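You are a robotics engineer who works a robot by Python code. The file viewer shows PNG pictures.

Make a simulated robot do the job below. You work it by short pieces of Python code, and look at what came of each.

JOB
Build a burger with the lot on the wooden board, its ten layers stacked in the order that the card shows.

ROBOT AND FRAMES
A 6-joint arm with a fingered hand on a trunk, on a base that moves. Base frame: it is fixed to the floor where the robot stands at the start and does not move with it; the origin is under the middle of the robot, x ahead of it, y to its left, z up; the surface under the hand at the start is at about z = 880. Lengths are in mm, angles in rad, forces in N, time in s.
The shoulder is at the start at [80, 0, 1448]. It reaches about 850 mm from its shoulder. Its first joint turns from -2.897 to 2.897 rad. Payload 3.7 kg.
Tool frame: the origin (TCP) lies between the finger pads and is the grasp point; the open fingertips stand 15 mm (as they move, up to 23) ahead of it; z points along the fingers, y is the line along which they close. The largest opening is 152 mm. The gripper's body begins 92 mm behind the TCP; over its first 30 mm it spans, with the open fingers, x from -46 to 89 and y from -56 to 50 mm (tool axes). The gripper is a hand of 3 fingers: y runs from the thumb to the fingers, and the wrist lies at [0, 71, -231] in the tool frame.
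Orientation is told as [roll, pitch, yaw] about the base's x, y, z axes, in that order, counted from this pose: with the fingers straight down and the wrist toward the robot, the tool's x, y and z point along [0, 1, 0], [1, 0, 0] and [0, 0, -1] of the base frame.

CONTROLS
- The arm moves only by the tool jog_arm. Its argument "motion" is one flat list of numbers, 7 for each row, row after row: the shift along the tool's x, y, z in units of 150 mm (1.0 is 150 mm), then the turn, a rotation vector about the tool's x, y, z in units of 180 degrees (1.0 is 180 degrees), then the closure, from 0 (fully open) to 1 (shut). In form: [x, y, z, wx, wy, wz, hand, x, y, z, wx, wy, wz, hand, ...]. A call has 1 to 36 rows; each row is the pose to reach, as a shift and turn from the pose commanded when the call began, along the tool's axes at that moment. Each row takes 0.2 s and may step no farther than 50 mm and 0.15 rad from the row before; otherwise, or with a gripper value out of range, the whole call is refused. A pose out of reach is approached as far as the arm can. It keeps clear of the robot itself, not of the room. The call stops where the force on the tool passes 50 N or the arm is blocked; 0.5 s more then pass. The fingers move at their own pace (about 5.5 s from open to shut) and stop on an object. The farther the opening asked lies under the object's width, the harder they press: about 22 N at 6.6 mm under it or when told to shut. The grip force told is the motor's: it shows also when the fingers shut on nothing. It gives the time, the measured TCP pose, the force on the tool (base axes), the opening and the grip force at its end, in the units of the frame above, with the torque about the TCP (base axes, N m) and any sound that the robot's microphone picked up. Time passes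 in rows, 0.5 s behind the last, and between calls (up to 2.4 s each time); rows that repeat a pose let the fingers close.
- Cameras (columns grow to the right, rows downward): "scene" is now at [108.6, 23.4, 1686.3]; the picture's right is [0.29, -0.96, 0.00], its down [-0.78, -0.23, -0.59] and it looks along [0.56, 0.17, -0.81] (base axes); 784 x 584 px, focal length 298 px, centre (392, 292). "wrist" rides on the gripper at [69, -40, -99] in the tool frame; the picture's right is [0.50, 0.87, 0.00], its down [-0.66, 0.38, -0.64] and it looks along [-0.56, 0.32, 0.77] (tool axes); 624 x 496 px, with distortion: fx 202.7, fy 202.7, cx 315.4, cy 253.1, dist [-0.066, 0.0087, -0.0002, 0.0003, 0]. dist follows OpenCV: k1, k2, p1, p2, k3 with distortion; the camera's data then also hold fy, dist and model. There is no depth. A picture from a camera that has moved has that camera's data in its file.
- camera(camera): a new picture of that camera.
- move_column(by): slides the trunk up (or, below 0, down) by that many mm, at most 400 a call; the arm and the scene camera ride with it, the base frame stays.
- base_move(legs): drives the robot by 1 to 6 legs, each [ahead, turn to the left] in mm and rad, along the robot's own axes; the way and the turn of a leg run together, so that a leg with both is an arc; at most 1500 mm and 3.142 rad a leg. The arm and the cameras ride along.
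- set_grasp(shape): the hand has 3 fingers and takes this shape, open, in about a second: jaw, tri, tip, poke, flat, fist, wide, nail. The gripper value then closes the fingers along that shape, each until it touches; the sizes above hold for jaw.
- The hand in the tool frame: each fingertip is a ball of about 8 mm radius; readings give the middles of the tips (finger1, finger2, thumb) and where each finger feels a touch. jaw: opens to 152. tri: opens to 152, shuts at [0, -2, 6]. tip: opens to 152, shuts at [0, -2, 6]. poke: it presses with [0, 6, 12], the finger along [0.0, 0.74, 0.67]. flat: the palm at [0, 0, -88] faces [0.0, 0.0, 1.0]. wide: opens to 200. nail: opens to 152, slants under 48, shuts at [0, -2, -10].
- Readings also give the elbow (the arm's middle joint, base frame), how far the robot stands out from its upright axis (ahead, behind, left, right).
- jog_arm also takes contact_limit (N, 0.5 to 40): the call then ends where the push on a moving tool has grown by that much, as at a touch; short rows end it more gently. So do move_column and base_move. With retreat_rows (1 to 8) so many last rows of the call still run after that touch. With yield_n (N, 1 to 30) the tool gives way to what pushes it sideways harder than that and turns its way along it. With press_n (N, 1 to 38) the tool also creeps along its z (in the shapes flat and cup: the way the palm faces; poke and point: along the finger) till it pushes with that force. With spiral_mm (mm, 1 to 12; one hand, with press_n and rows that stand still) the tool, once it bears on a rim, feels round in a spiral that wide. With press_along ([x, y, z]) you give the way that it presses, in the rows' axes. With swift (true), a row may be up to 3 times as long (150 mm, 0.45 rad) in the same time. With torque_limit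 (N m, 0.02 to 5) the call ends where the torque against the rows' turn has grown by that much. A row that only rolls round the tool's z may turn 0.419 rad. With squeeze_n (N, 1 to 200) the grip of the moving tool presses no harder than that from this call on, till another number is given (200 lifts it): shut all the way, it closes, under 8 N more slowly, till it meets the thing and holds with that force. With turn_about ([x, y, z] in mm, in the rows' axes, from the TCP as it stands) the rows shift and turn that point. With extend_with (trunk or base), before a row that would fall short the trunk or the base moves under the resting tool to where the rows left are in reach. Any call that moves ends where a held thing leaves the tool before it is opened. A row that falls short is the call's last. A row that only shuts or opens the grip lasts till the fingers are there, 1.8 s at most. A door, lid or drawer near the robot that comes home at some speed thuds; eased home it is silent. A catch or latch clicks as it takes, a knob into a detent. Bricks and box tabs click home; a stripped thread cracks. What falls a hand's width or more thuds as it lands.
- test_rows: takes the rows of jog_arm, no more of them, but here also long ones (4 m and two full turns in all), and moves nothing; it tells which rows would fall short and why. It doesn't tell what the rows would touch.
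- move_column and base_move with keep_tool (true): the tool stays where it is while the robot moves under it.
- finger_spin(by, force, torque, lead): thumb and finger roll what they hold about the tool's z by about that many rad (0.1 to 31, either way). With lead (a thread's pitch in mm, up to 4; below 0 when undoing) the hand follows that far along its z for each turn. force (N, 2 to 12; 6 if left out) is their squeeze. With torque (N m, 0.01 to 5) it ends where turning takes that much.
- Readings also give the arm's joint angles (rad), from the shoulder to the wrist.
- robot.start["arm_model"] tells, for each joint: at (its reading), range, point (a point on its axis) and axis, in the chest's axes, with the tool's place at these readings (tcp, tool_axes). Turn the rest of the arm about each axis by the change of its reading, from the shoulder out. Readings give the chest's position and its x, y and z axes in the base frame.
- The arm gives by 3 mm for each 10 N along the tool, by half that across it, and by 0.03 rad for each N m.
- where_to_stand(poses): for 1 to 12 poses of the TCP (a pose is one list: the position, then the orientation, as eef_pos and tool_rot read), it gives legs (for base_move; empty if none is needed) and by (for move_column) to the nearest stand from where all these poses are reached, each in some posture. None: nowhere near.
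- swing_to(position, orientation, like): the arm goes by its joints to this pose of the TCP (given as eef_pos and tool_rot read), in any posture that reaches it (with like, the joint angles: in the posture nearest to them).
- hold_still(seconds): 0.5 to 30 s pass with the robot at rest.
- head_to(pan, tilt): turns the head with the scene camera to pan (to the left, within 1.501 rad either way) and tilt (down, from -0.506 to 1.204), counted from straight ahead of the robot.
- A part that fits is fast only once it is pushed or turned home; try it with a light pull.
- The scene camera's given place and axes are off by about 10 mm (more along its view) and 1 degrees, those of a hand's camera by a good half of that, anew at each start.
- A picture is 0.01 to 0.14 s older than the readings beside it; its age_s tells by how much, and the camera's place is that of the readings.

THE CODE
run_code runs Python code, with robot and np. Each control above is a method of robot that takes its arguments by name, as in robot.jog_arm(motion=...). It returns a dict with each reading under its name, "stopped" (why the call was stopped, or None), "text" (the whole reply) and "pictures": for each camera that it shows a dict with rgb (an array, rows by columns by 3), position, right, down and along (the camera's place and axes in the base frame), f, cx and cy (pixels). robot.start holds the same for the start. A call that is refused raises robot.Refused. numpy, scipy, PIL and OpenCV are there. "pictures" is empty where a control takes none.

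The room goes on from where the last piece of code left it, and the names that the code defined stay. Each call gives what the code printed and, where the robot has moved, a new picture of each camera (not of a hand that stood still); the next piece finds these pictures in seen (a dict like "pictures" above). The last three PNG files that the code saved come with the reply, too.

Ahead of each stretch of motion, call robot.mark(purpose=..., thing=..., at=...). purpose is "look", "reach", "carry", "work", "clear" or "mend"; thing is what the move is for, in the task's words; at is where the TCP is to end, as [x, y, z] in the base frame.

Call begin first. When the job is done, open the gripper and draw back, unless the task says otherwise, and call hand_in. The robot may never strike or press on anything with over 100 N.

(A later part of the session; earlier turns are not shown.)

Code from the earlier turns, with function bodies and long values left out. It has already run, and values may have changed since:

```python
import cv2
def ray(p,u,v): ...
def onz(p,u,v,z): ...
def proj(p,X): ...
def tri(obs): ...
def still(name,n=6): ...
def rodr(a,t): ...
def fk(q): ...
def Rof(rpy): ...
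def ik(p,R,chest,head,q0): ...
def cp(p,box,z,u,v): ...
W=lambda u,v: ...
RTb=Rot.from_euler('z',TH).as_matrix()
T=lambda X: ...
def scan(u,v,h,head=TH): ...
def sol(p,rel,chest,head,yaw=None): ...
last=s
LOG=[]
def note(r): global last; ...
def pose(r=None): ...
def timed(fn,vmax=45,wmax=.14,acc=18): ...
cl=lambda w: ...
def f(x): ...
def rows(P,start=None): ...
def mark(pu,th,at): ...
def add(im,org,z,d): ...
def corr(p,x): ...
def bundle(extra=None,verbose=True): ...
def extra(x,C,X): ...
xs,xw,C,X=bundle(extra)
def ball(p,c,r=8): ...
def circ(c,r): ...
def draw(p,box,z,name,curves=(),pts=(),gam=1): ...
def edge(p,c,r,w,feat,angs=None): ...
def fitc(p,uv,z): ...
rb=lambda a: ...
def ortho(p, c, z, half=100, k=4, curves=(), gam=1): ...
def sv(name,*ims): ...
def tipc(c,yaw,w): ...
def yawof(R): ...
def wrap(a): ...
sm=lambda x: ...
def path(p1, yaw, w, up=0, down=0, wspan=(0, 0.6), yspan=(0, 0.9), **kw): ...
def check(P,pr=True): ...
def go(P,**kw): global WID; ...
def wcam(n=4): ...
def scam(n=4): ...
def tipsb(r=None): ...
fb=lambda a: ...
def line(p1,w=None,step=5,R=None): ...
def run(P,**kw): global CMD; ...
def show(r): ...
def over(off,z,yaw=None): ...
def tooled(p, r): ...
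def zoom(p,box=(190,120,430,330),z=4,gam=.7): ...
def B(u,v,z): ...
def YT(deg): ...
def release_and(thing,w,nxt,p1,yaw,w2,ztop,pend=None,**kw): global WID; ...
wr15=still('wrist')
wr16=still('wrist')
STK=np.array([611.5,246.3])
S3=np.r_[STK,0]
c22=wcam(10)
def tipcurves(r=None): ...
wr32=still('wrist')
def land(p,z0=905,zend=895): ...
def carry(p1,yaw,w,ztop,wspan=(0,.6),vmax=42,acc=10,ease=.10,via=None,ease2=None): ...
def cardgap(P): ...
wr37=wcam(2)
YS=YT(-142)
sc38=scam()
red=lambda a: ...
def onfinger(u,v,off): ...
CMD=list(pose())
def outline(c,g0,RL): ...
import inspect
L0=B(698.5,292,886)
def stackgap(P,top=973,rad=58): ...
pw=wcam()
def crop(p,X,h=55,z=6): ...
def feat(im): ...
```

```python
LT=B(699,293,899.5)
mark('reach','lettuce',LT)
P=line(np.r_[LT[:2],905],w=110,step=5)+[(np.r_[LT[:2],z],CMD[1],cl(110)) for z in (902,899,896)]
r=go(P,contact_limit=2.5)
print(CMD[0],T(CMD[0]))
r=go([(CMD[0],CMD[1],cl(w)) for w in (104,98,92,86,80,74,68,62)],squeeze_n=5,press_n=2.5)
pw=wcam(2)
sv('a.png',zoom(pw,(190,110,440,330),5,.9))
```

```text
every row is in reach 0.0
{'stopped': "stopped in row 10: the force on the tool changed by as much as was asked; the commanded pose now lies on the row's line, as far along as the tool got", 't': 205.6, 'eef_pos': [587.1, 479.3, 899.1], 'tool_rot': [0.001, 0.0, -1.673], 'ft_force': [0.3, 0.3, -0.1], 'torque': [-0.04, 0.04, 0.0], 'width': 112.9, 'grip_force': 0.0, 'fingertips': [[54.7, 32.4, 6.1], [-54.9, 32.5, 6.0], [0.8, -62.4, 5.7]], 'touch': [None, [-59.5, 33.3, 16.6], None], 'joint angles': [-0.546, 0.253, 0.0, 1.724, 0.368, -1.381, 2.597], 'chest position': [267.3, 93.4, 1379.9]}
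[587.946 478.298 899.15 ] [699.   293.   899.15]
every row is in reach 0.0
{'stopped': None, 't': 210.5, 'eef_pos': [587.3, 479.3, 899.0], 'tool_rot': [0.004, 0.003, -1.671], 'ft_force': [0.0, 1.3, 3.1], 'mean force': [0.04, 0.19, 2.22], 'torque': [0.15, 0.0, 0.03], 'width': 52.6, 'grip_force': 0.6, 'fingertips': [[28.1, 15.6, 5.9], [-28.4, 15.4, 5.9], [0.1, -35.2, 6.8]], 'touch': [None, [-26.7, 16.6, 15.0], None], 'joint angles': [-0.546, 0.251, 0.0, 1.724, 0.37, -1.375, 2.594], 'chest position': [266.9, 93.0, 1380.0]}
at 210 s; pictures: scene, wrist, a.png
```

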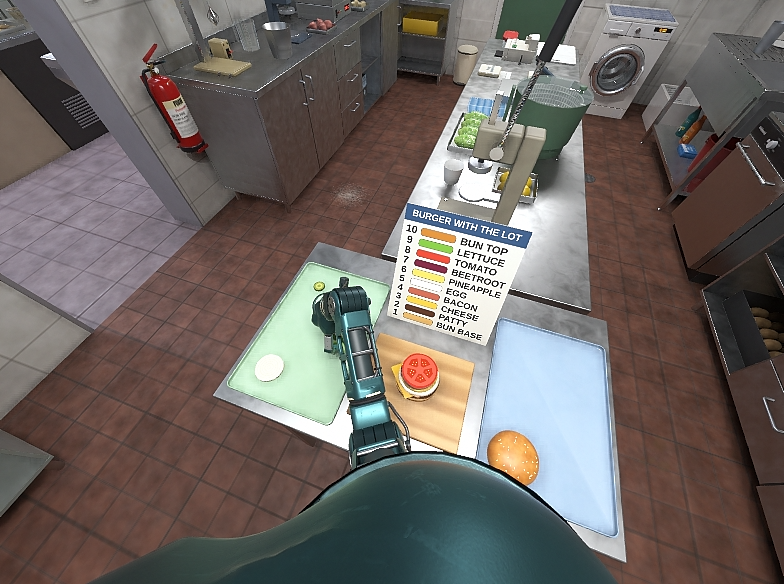

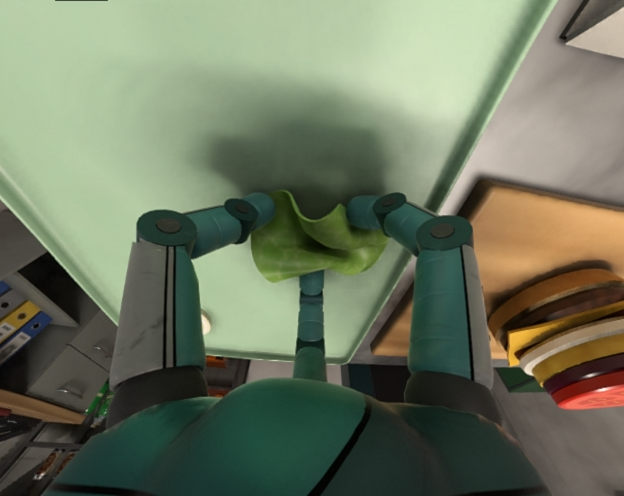

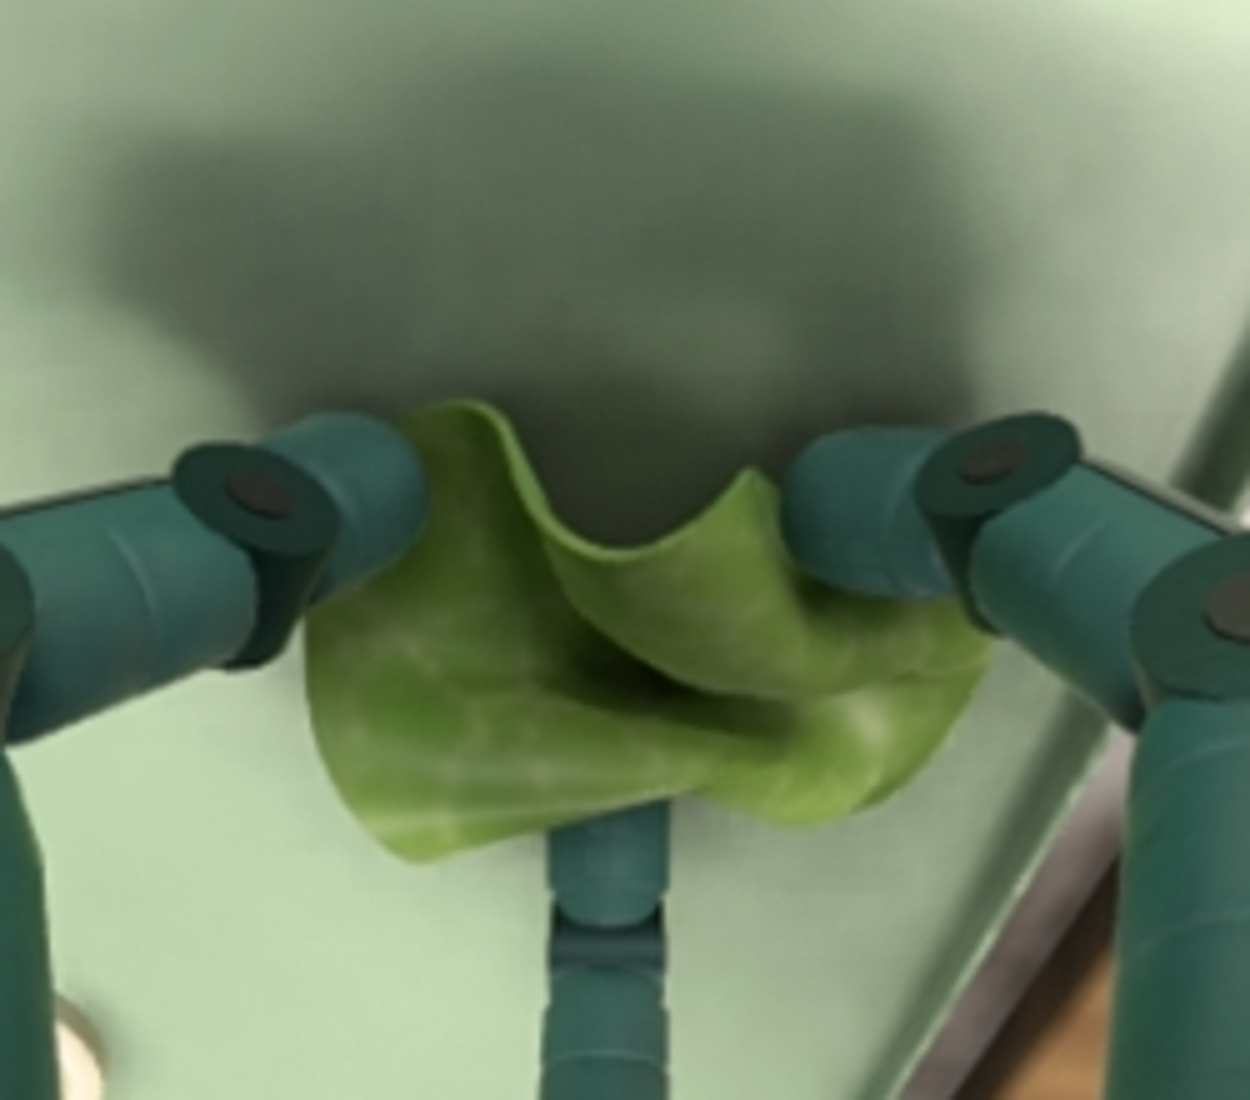

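```python
print(CMD[0])
p=np.r_[CMD[0][:2],900.3]
r=go([(p,CMD[1],cl(w)) for w in (48,36)]+[(p,CMD[1],1.0)]*2,squeeze_n=5)
pw=wcam(2)
sv('a.png',zoom(pw,(190,130,440,350),5,.9))
```

```text
[587.946 478.298 899.   ]
every row is in reach 0.0
{'stopped': None, 't': 211.7, 'eef_pos': [586.8, 480.4, 898.3], 'tool_rot': [0.004, 0.0, -1.673], 'ft_force': [-0.2, 0.4, 0.3], 'mean force': [-0.15, 0.15, 0.59], 'torque': [0.04, 0.01, 0.03], 'width': 40.1, 'grip_force': 5.7, 'fingertips': [[20.2, 11.2, 4.5], [-20.4, 11.0, 4.6], [-0.7, -25.8, 4.2]], 'joint angles': [-0.546, 0.251, 0.0, 1.723, 0.368, -1.375, 2.595], 'chest position': [267.2, 93.4, 1379.9]}
at 213 s; pictures: scene, wrist, a.png
```

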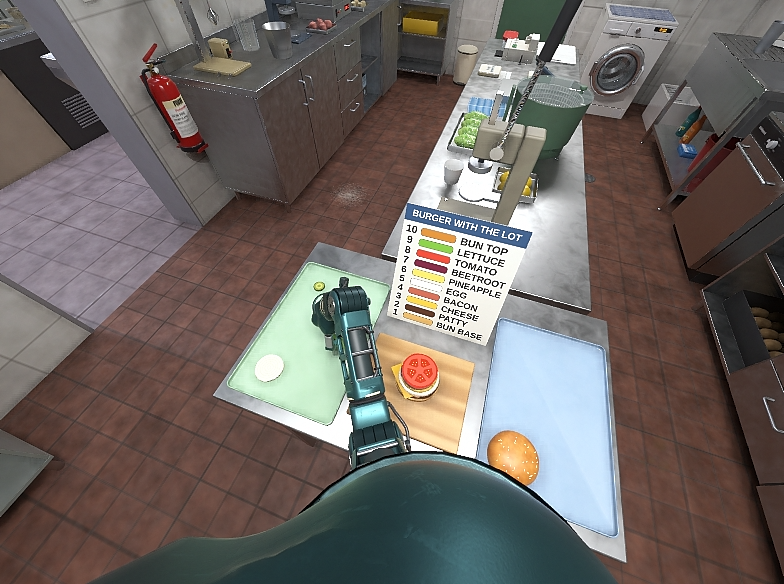

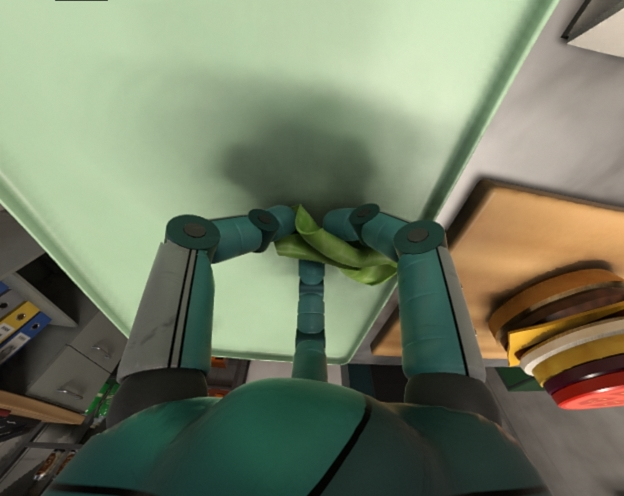

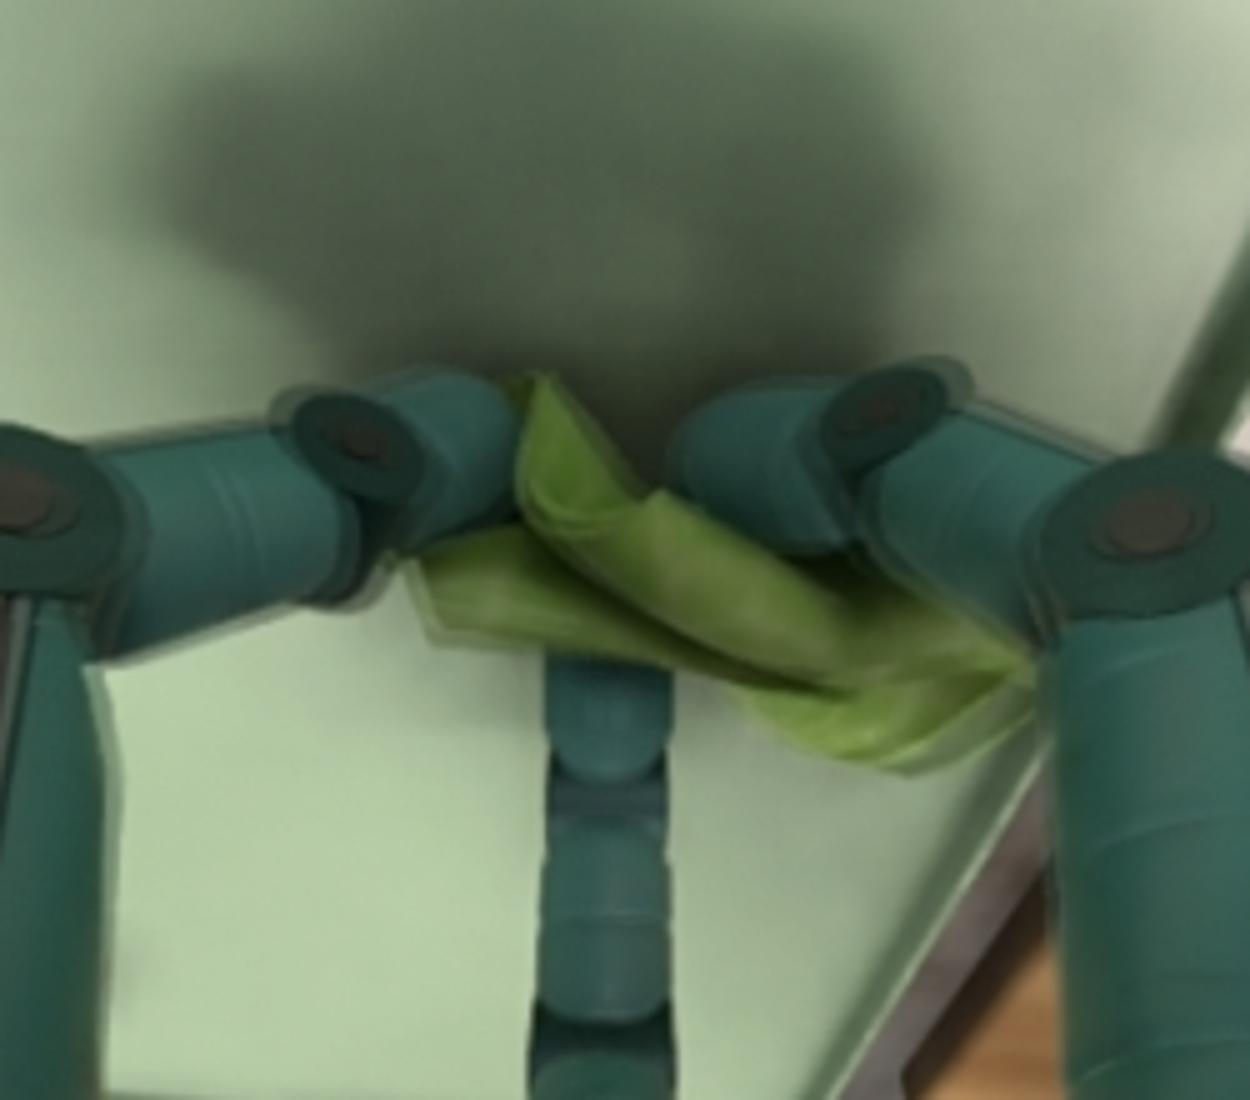

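```python
rc=robot.camera(camera='wrist');print(rc['text'][:600])
pw_raw=still('wrist',3);pw=corr(pw_raw,xw);ps=scam(3)
sv('a.png',zoom(pw,(190,130,440,350),5,.9))
c0=np.array(last['eef_pos'])
sv('b.png',ortho(pw,c0,890,70,5),ortho(pw,c0,905,70,5))
sv('c.png',crop(ps,L0,60,7))
```

```text
taken
at 213 s; pictures: a.png, b.png, c.png
```

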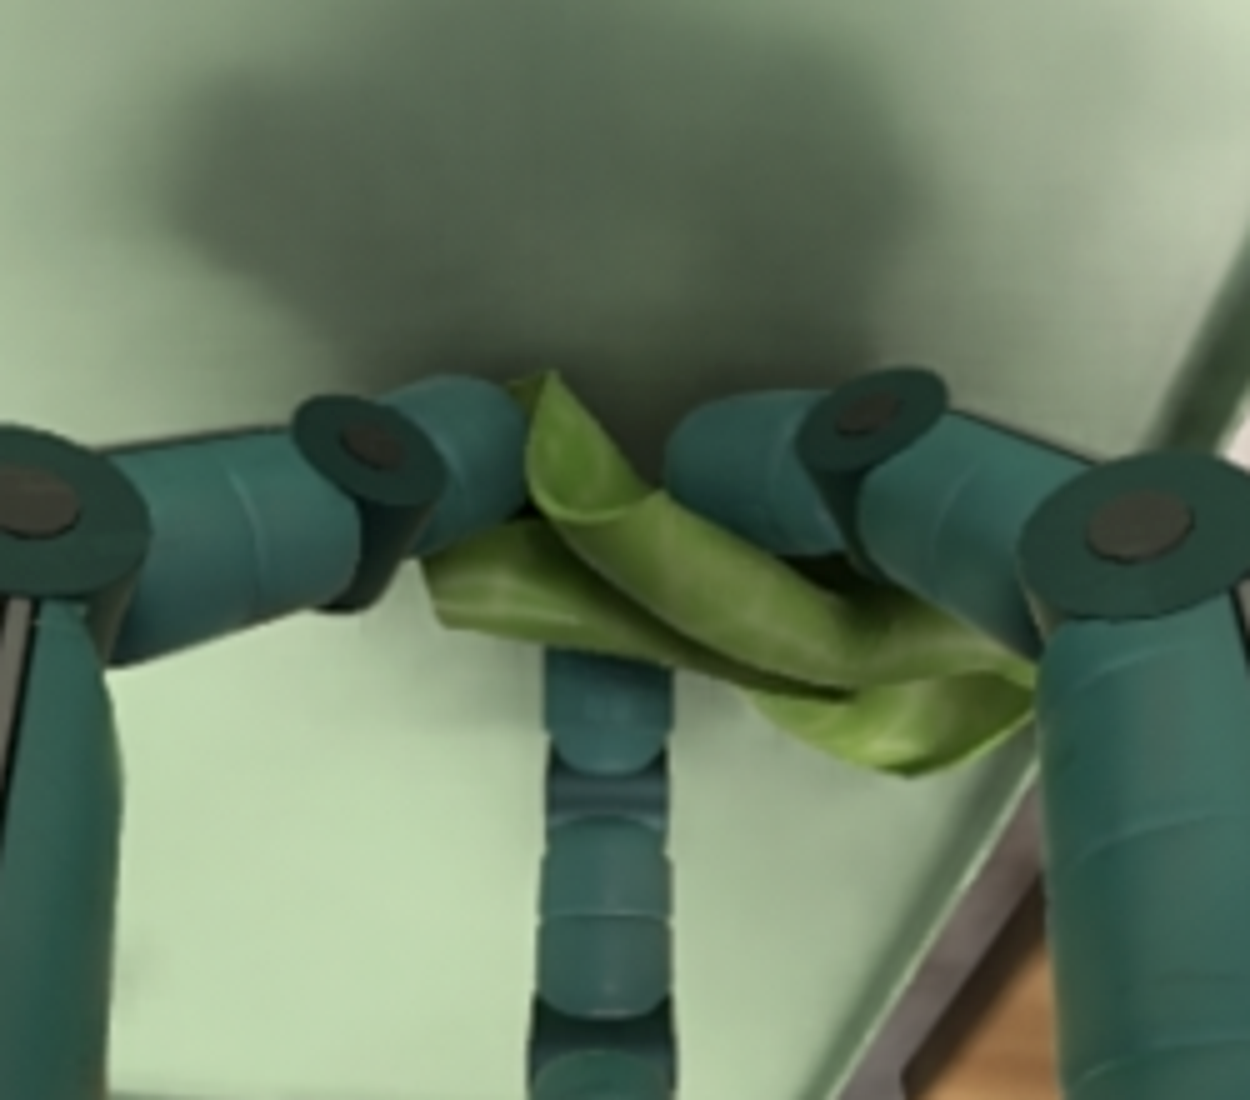

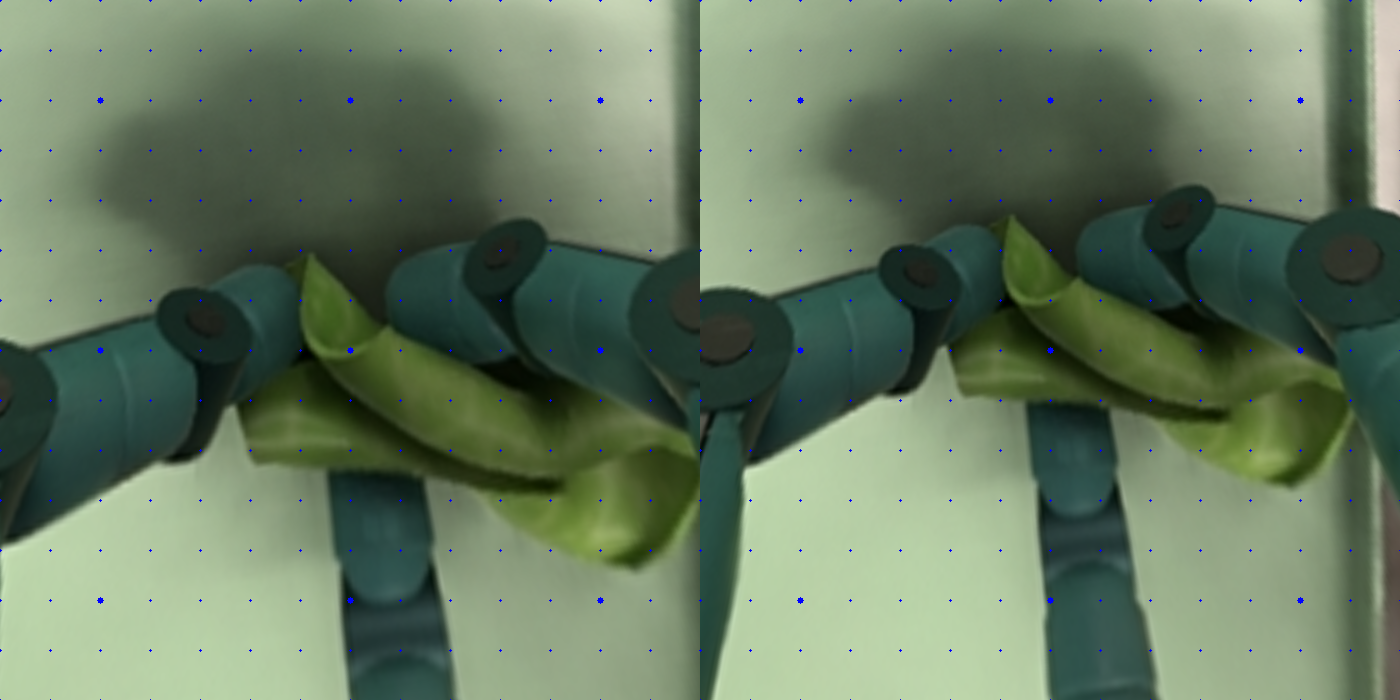

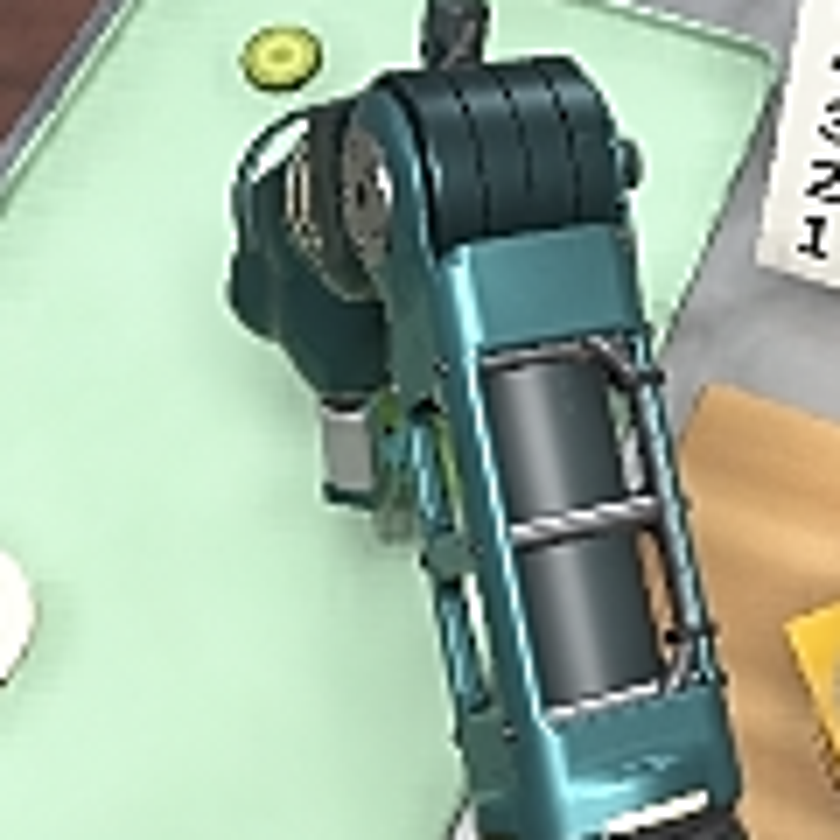

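```python
tgt=over((0,17),1015)
P=carry(tgt,YS,0,1020,vmax=36,acc=8,ease=.14,ease2=0.0)
check(P);print(cardgap(P))
mark('carry','lettuce',over((0,17),998))
k=next(i for i,(p,R,c) in enumerate(P) if p[2]>985)
print(k,T(P[k][0]))
```

```text
[699.  293.  906.1] -1.67 0 [-0.54  0.26  1.74  0.37 -1.41  2.6 ] 0.0 [ 463.   86. 1059.]
[699.  293.  919.2] -1.67 0 [-0.54  0.27  1.78  0.37 -1.45  2.62] 0.0 [ 466.   88. 1061.]
[699.  293.  939.6] -1.67 0 [-0.54  0.29  1.83  0.37 -1.52  2.64] 0.0 [ 472.   92. 1063.]
[699.  293.  967.3] -1.67 0 [-0.54  0.33  1.89  0.37 -1.61  2.68] 0.0 [ 482.   98. 1068.]
[698.6 287.5 999.4] -1.68 0 [-0.53  0.37  1.96  0.37 -1.71  2.72] 0.0 [ 493.  104. 1075.]
[ 696.8  263.8 1019.6] -1.72 0 [-0.49  0.37  2.06  0.38 -1.81  2.76] 0.0 [ 497.   98. 1075.]
[ 694.   231.2 1020. ] -1.79 0 [-0.42  0.33  2.14  0.39 -1.84  2.77] 0.0 [ 490.   83. 1068.]
[ 690.6  198.6 1020. ] -1.86 0 [-0.35  0.28  2.22  0.39 -1.87  2.78] 0.0 [ 482.   68. 1062.]
[ 686.6  166.  1020. ] -1.94 0 [-0.27  0.24  2.28  0.4  -1.9   2.79] 0.0 [ 473.   54. 1057.]
[ 681.7  133.6 1019.8] -2.02 0 [-0.18  0.2   2.34  0.4  -1.92  2.8 ] 0.0 [ 463.   41. 1053.]
[ 677.   107.9 1019. ] -2.09 0 [-0.1   0.17  2.39  0.4  -1.93  2.8 ] 0.0 [ 455.   32. 1050.]
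[ 673.1   89.4 1017.8] -2.15 0 [-0.05  0.15  2.41  0.41 -1.93  2.8 ] 0.0 [ 448.   26. 1048.]
[ 670.5   78.1 1016.4] -2.18 0 [-0.01  0.14  2.43  0.41 -1.93  2.8 ] 0.0 [ 444.   23. 1047.]
[ 669.5   74.2 1015. ] -2.19 0 [-0.    0.13  2.43  0.41 -1.93  2.8 ] 0.0 [ 441.   22. 1046.]
every row is in reach 0.0
[ 74.  79.  86.  97. 107. 105.  91.  89.  94. 100. 106. 111. 115. 115.]
4 [698.601 287.535 999.351]
at 213 s; pictures: scene, wrist
```

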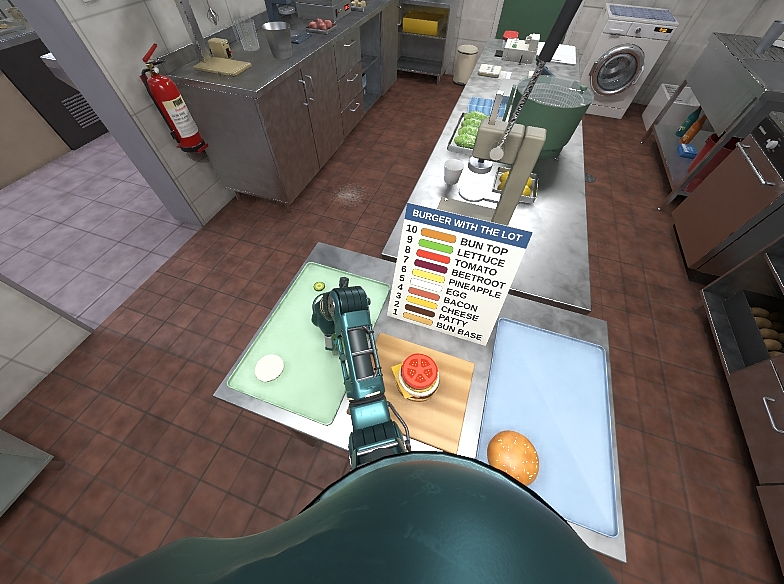

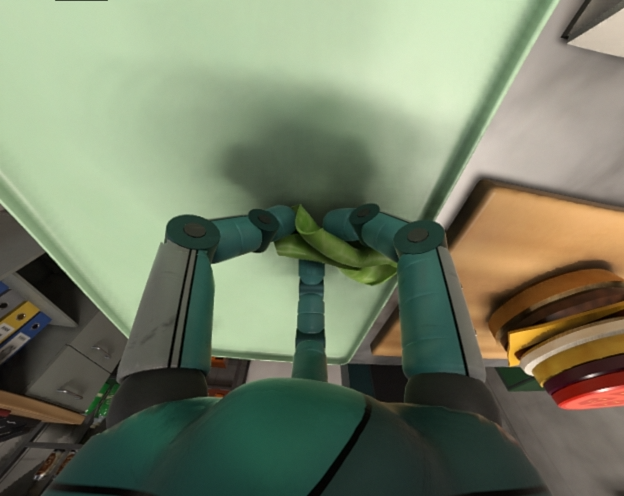

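```python
r=go(P[:3])
pw2=wcam(2)
sv('a.png',zoom(pw2,(190,130,440,350),5,.9))
```

```text
every row is in reach 0.0
{'stopped': None, 't': 213.7, 'eef_pos': [586.5, 478.7, 938.1], 'tool_rot': [0.004, 0.001, -1.673], 'ft_force': [0.6, -0.5, 0.0], 'torque': [-0.03, -0.02, 0.0], 'width': 20.1, 'grip_force': 5.0, 'fingertips': [[10.4, 6.0, 4.9], [-12.3, 6.5, 3.8], [-0.4, -14.3, 4.1]], 'joint angles': [-0.548, 0.288, 0.0, 1.824, 0.361, -1.503, 2.644], 'chest position': [267.2, 93.4, 1379.9]}
at 214 s; pictures: scene, wrist, a.png
```

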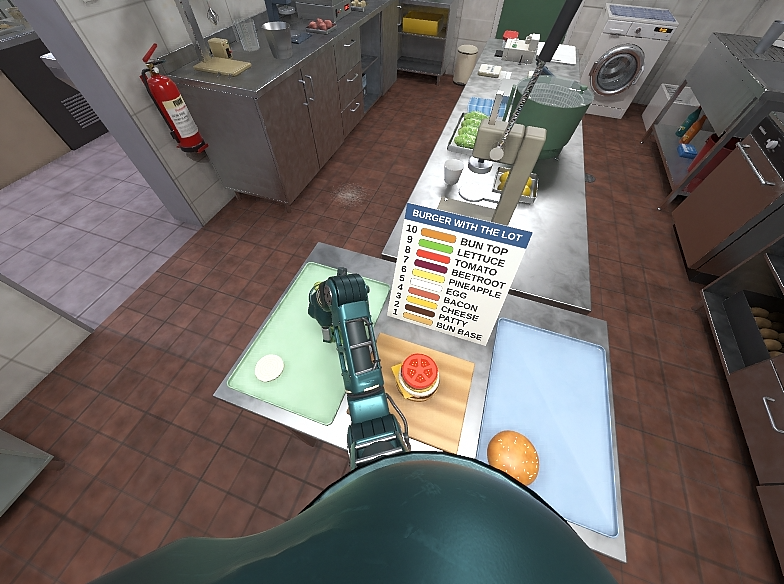

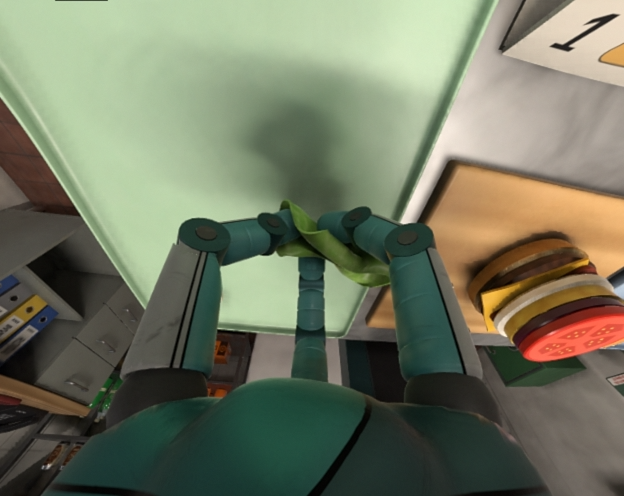

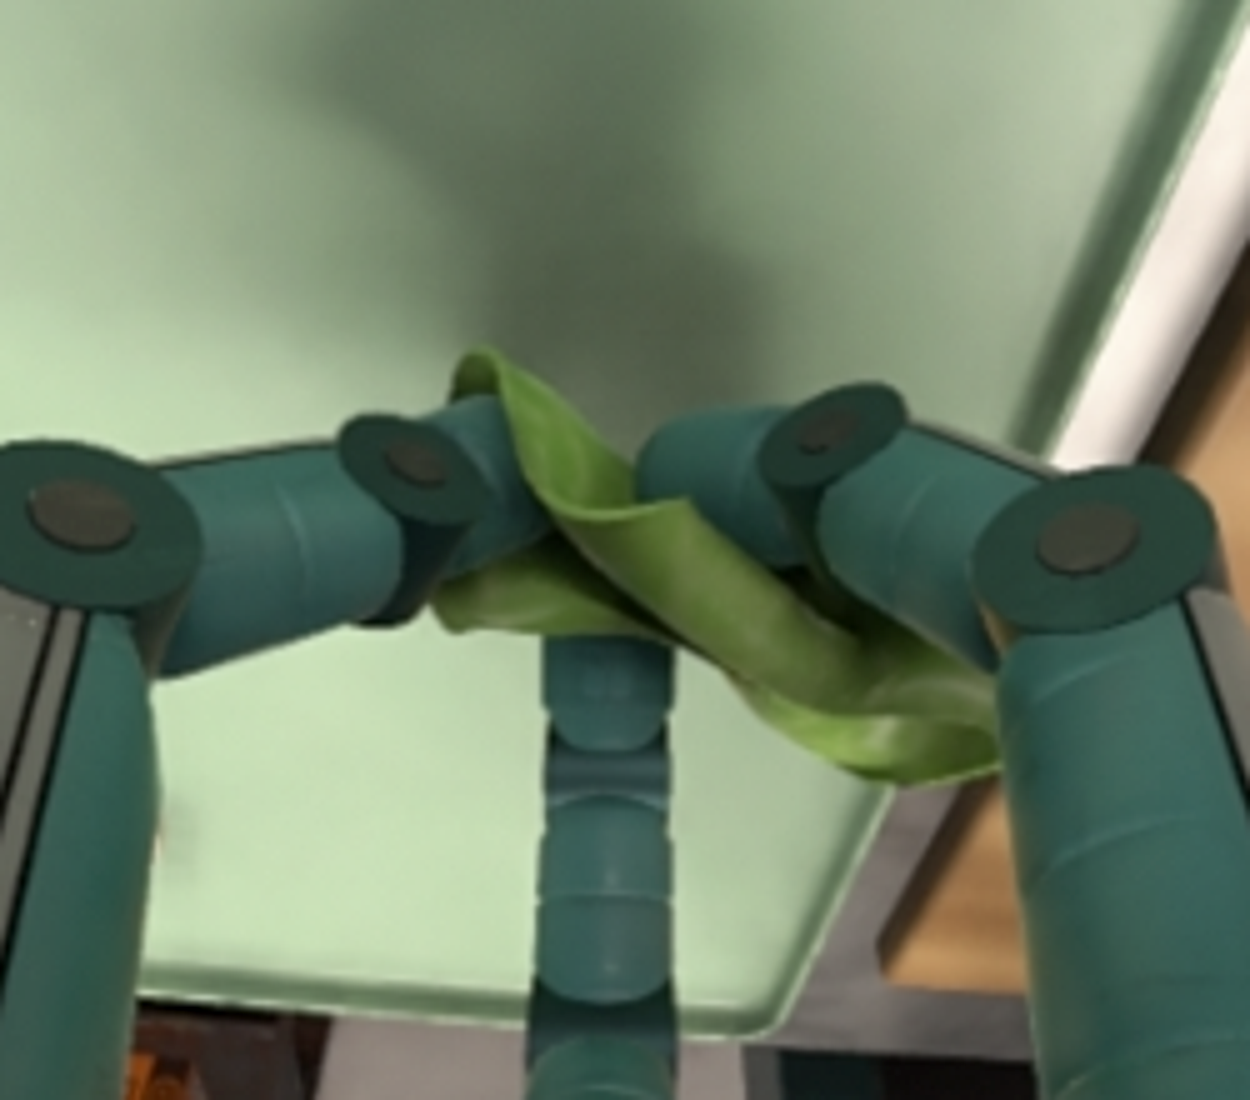

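```python
tgt=over((0,14),1004)
P=carry(tgt,YS,0,1018,vmax=36,acc=8,ease=.10,ease2=0.0)
print(stackgap(P))
r=go(P)
pw3=wcam(3);ps3=scam(4)
sv('a.png',zoom(pw3,(190,130,440,350),5,.8))
sv('b.png',ortho(ps3,S3,1000,80,5,[circ(np.r_[STK,1000],50)]),ortho(pw3,S3,1000,80,5,[circ(np.r_[STK,1000],50)]))
```

```text
[161. 161. 161. 153. 129.  98.  69.  43.  29.  26.  23.  18.  15.]
every row is in reach 0.0
{'stopped': None, 't': 216.8, 'eef_pos': [617.8, 257.8, 1001.8], 'tool_rot': [0.001, 0.002, -2.193], 'ft_force': [-0.4, -0.3, 0.8], 'torque': [-0.01, 0.01, -0.02], 'width': 11.2, 'grip_force': 5.1, 'fingertips': [[9.5, 5.2, 4.9], [-10.9, 6.4, 5.3], [0.0, -9.9, 4.0]], 'joint angles': [0.005, 0.082, 0.0, 2.423, 0.4, -1.876, 2.77], 'chest position': [267.2, 93.4, 1379.9]}
at 217 s; pictures: scene, wrist, a.png, b.png
```

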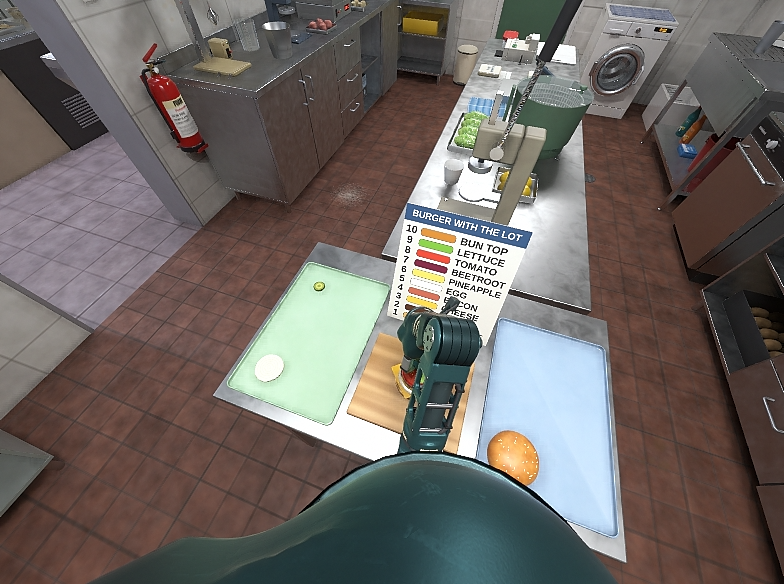

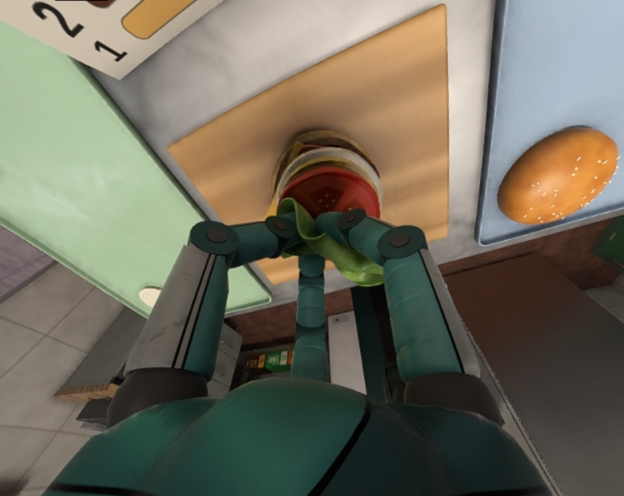

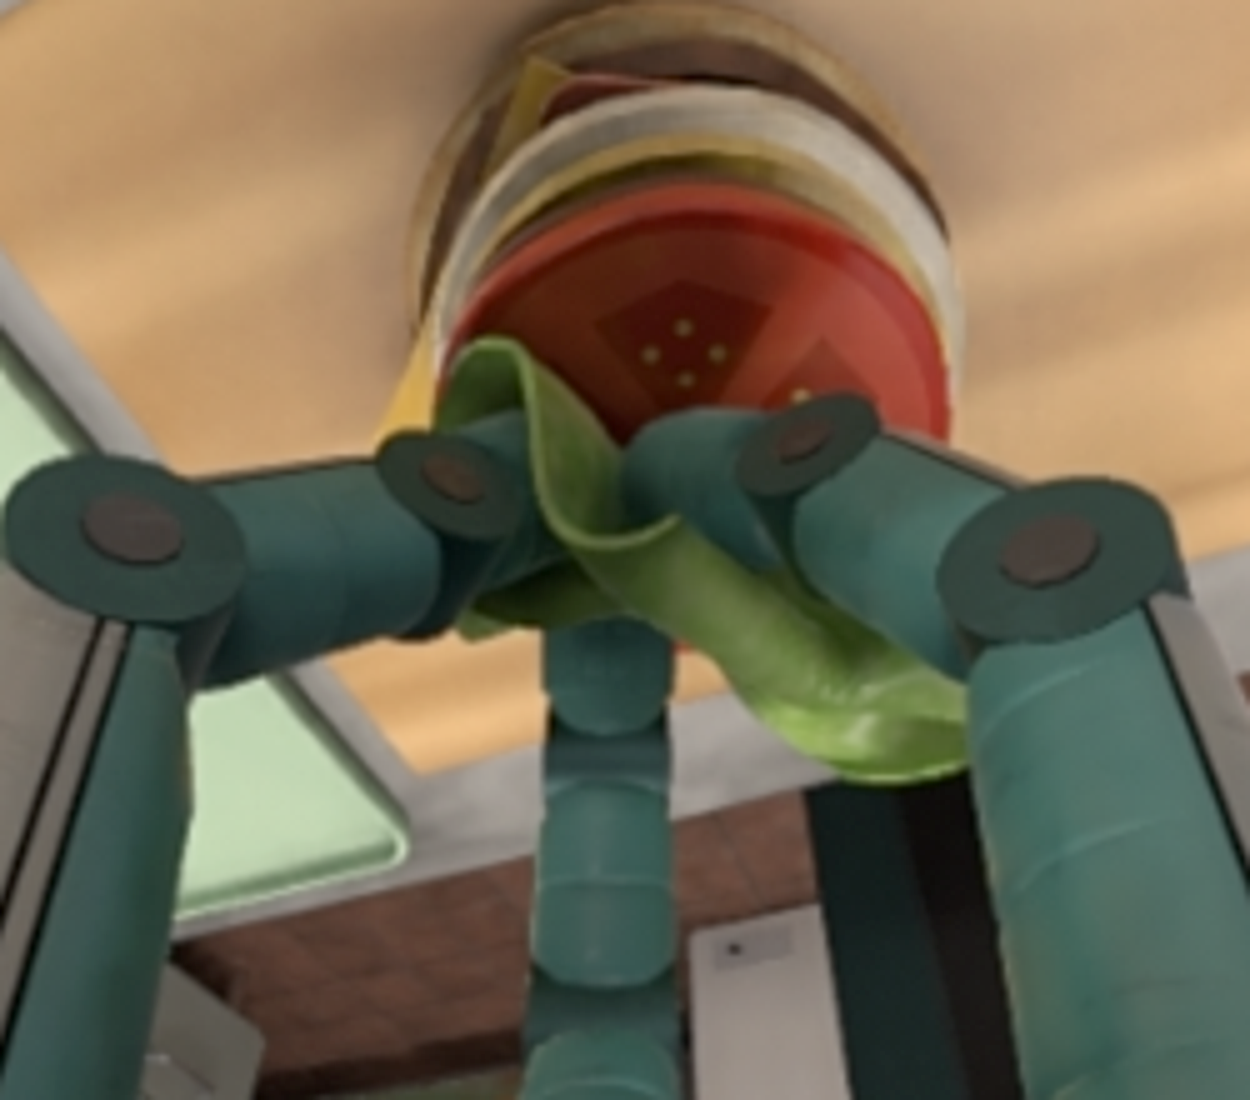

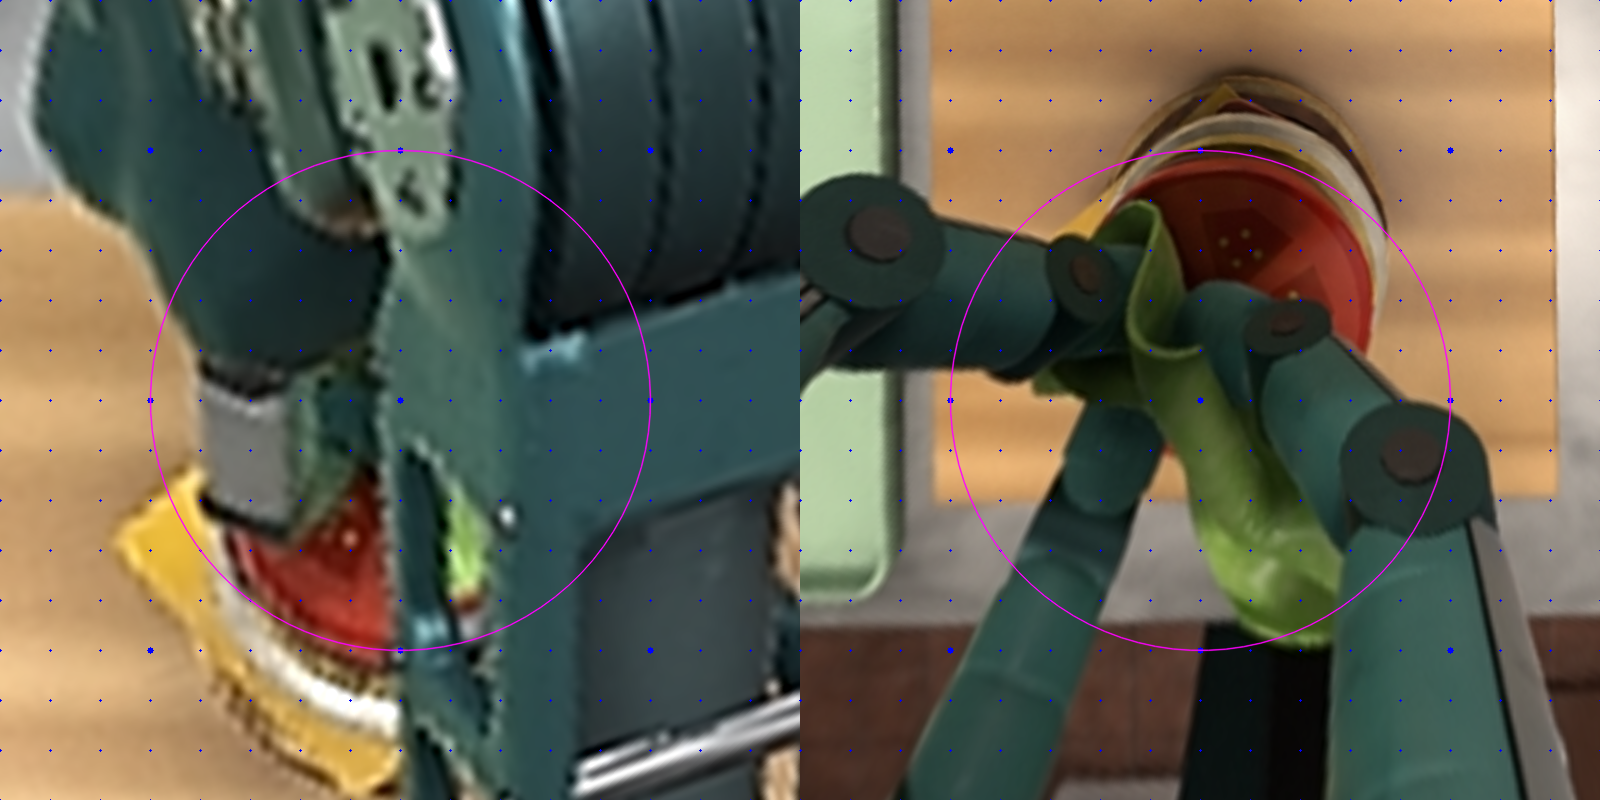

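```python
tgt=over((0,14),998)
mark('carry','lettuce',tgt)
p0=CMD[0]
r=go([(p0+(tgt-p0)*k,CMD[1],cl(w)) for k,w in ((.5,16),(1,24),(1,32),(1,38))])
pw3=wcam(3)
sv('a.png',zoom(pw3,(190,130,440,350),5,.8))
```

```text
every row is in reach 0.0
{'stopped': None, 't': 218.2, 'eef_pos': [617.7, 258.2, 996.6], 'tool_rot': [0.003, 0.001, -2.192], 'ft_force': [-0.6, 0.5, -0.6], 'mean force': [0.32, -0.22, -0.13], 'torque': [-0.03, -0.02, -0.05], 'width': 36.6, 'grip_force': 0.0, 'fingertips': [[23.1, 12.3, 5.8], [-23.0, 13.9, 5.6], [-0.4, -26.9, 5.5]], 'joint angles': [0.005, 0.066, 0.0, 2.41, 0.396, -1.852, 2.758], 'chest position': [267.2, 93.3, 1379.9]}
at 218 s; pictures: scene, wrist, a.png
```

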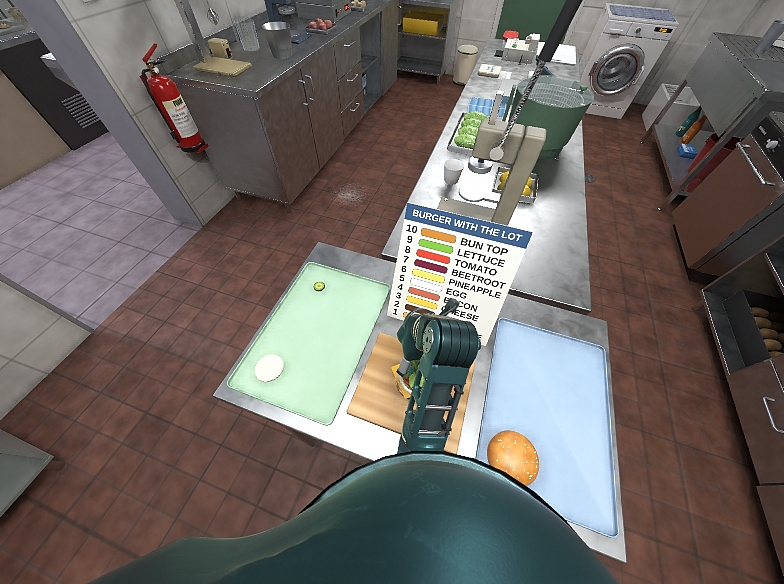

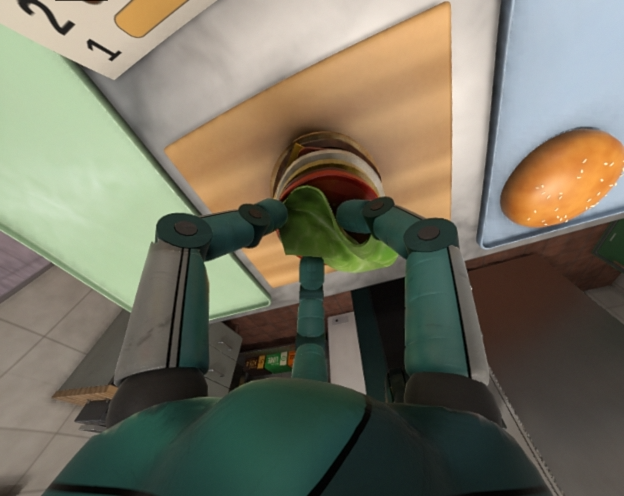

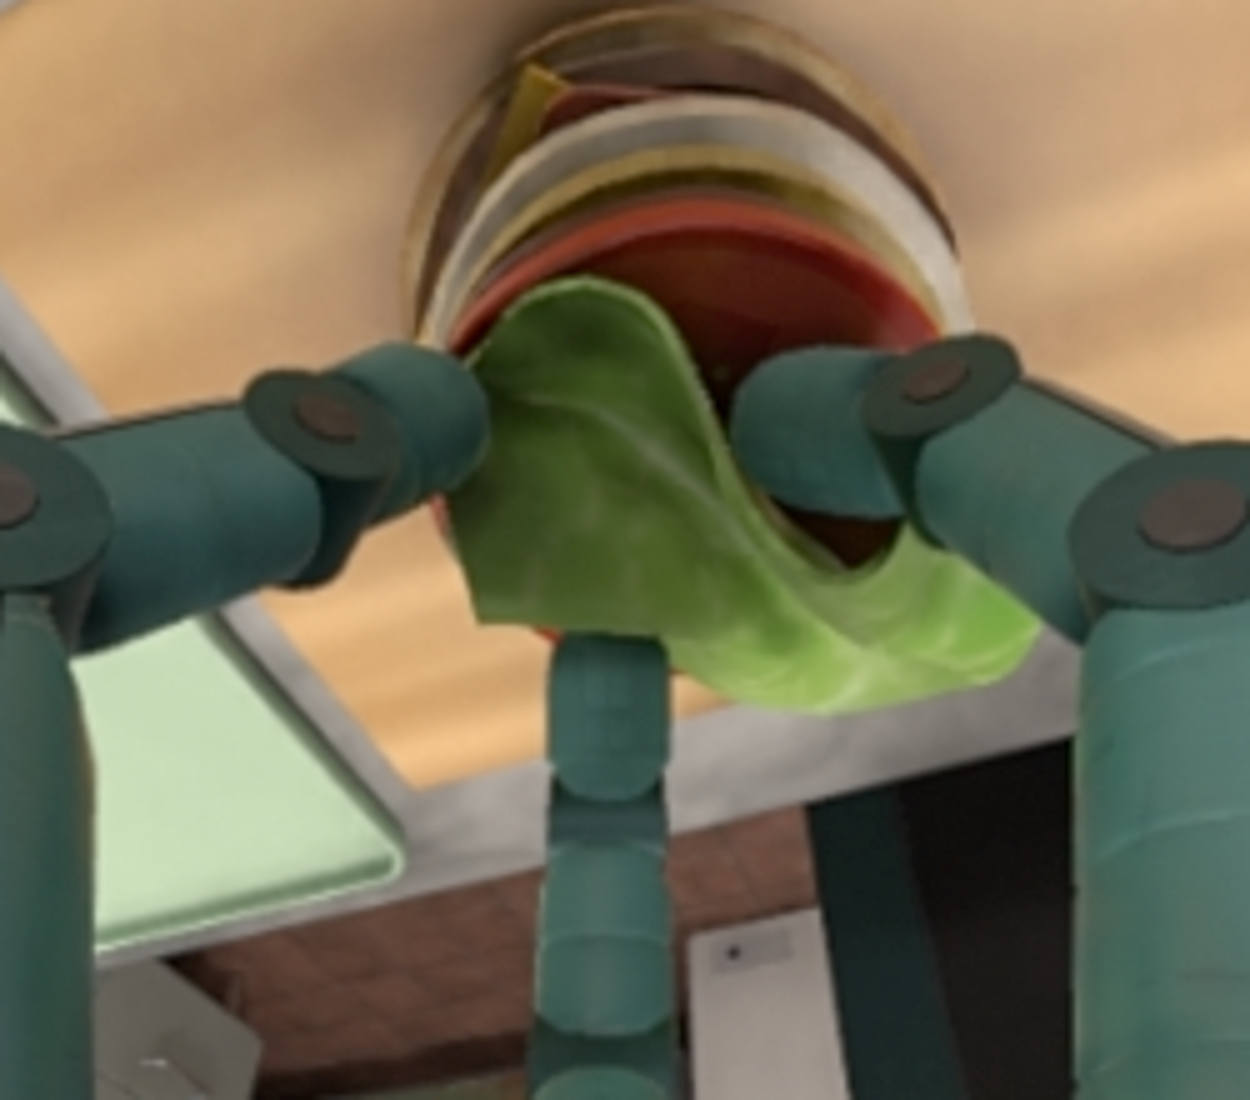

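```python
pw3=wcam(4);ps3=scam(6)
sv('a.png',ortho(pw3,S3,975,80,5,[circ(np.r_[STK,975],50)]),ortho(pw3,S3,995,80,5,[circ(np.r_[STK,995],50)]))
sv('b.png',ortho(ps3,S3,975,80,5,[circ(np.r_[STK,975],50)],gam=.7),ortho(ps3,S3,995,80,5,[circ(np.r_[STK,995],50)],gam=.7))
print([ (T(t)-T(S3)).round(1) for t in tipsb()])
```

```text
[array([ 13.9, -16.1, 990.9]), array([-15.8,  19.2, 990.9]), array([ 30.3,  26.5, 991.1])]
at 218 s; pictures: a.png, b.png
```

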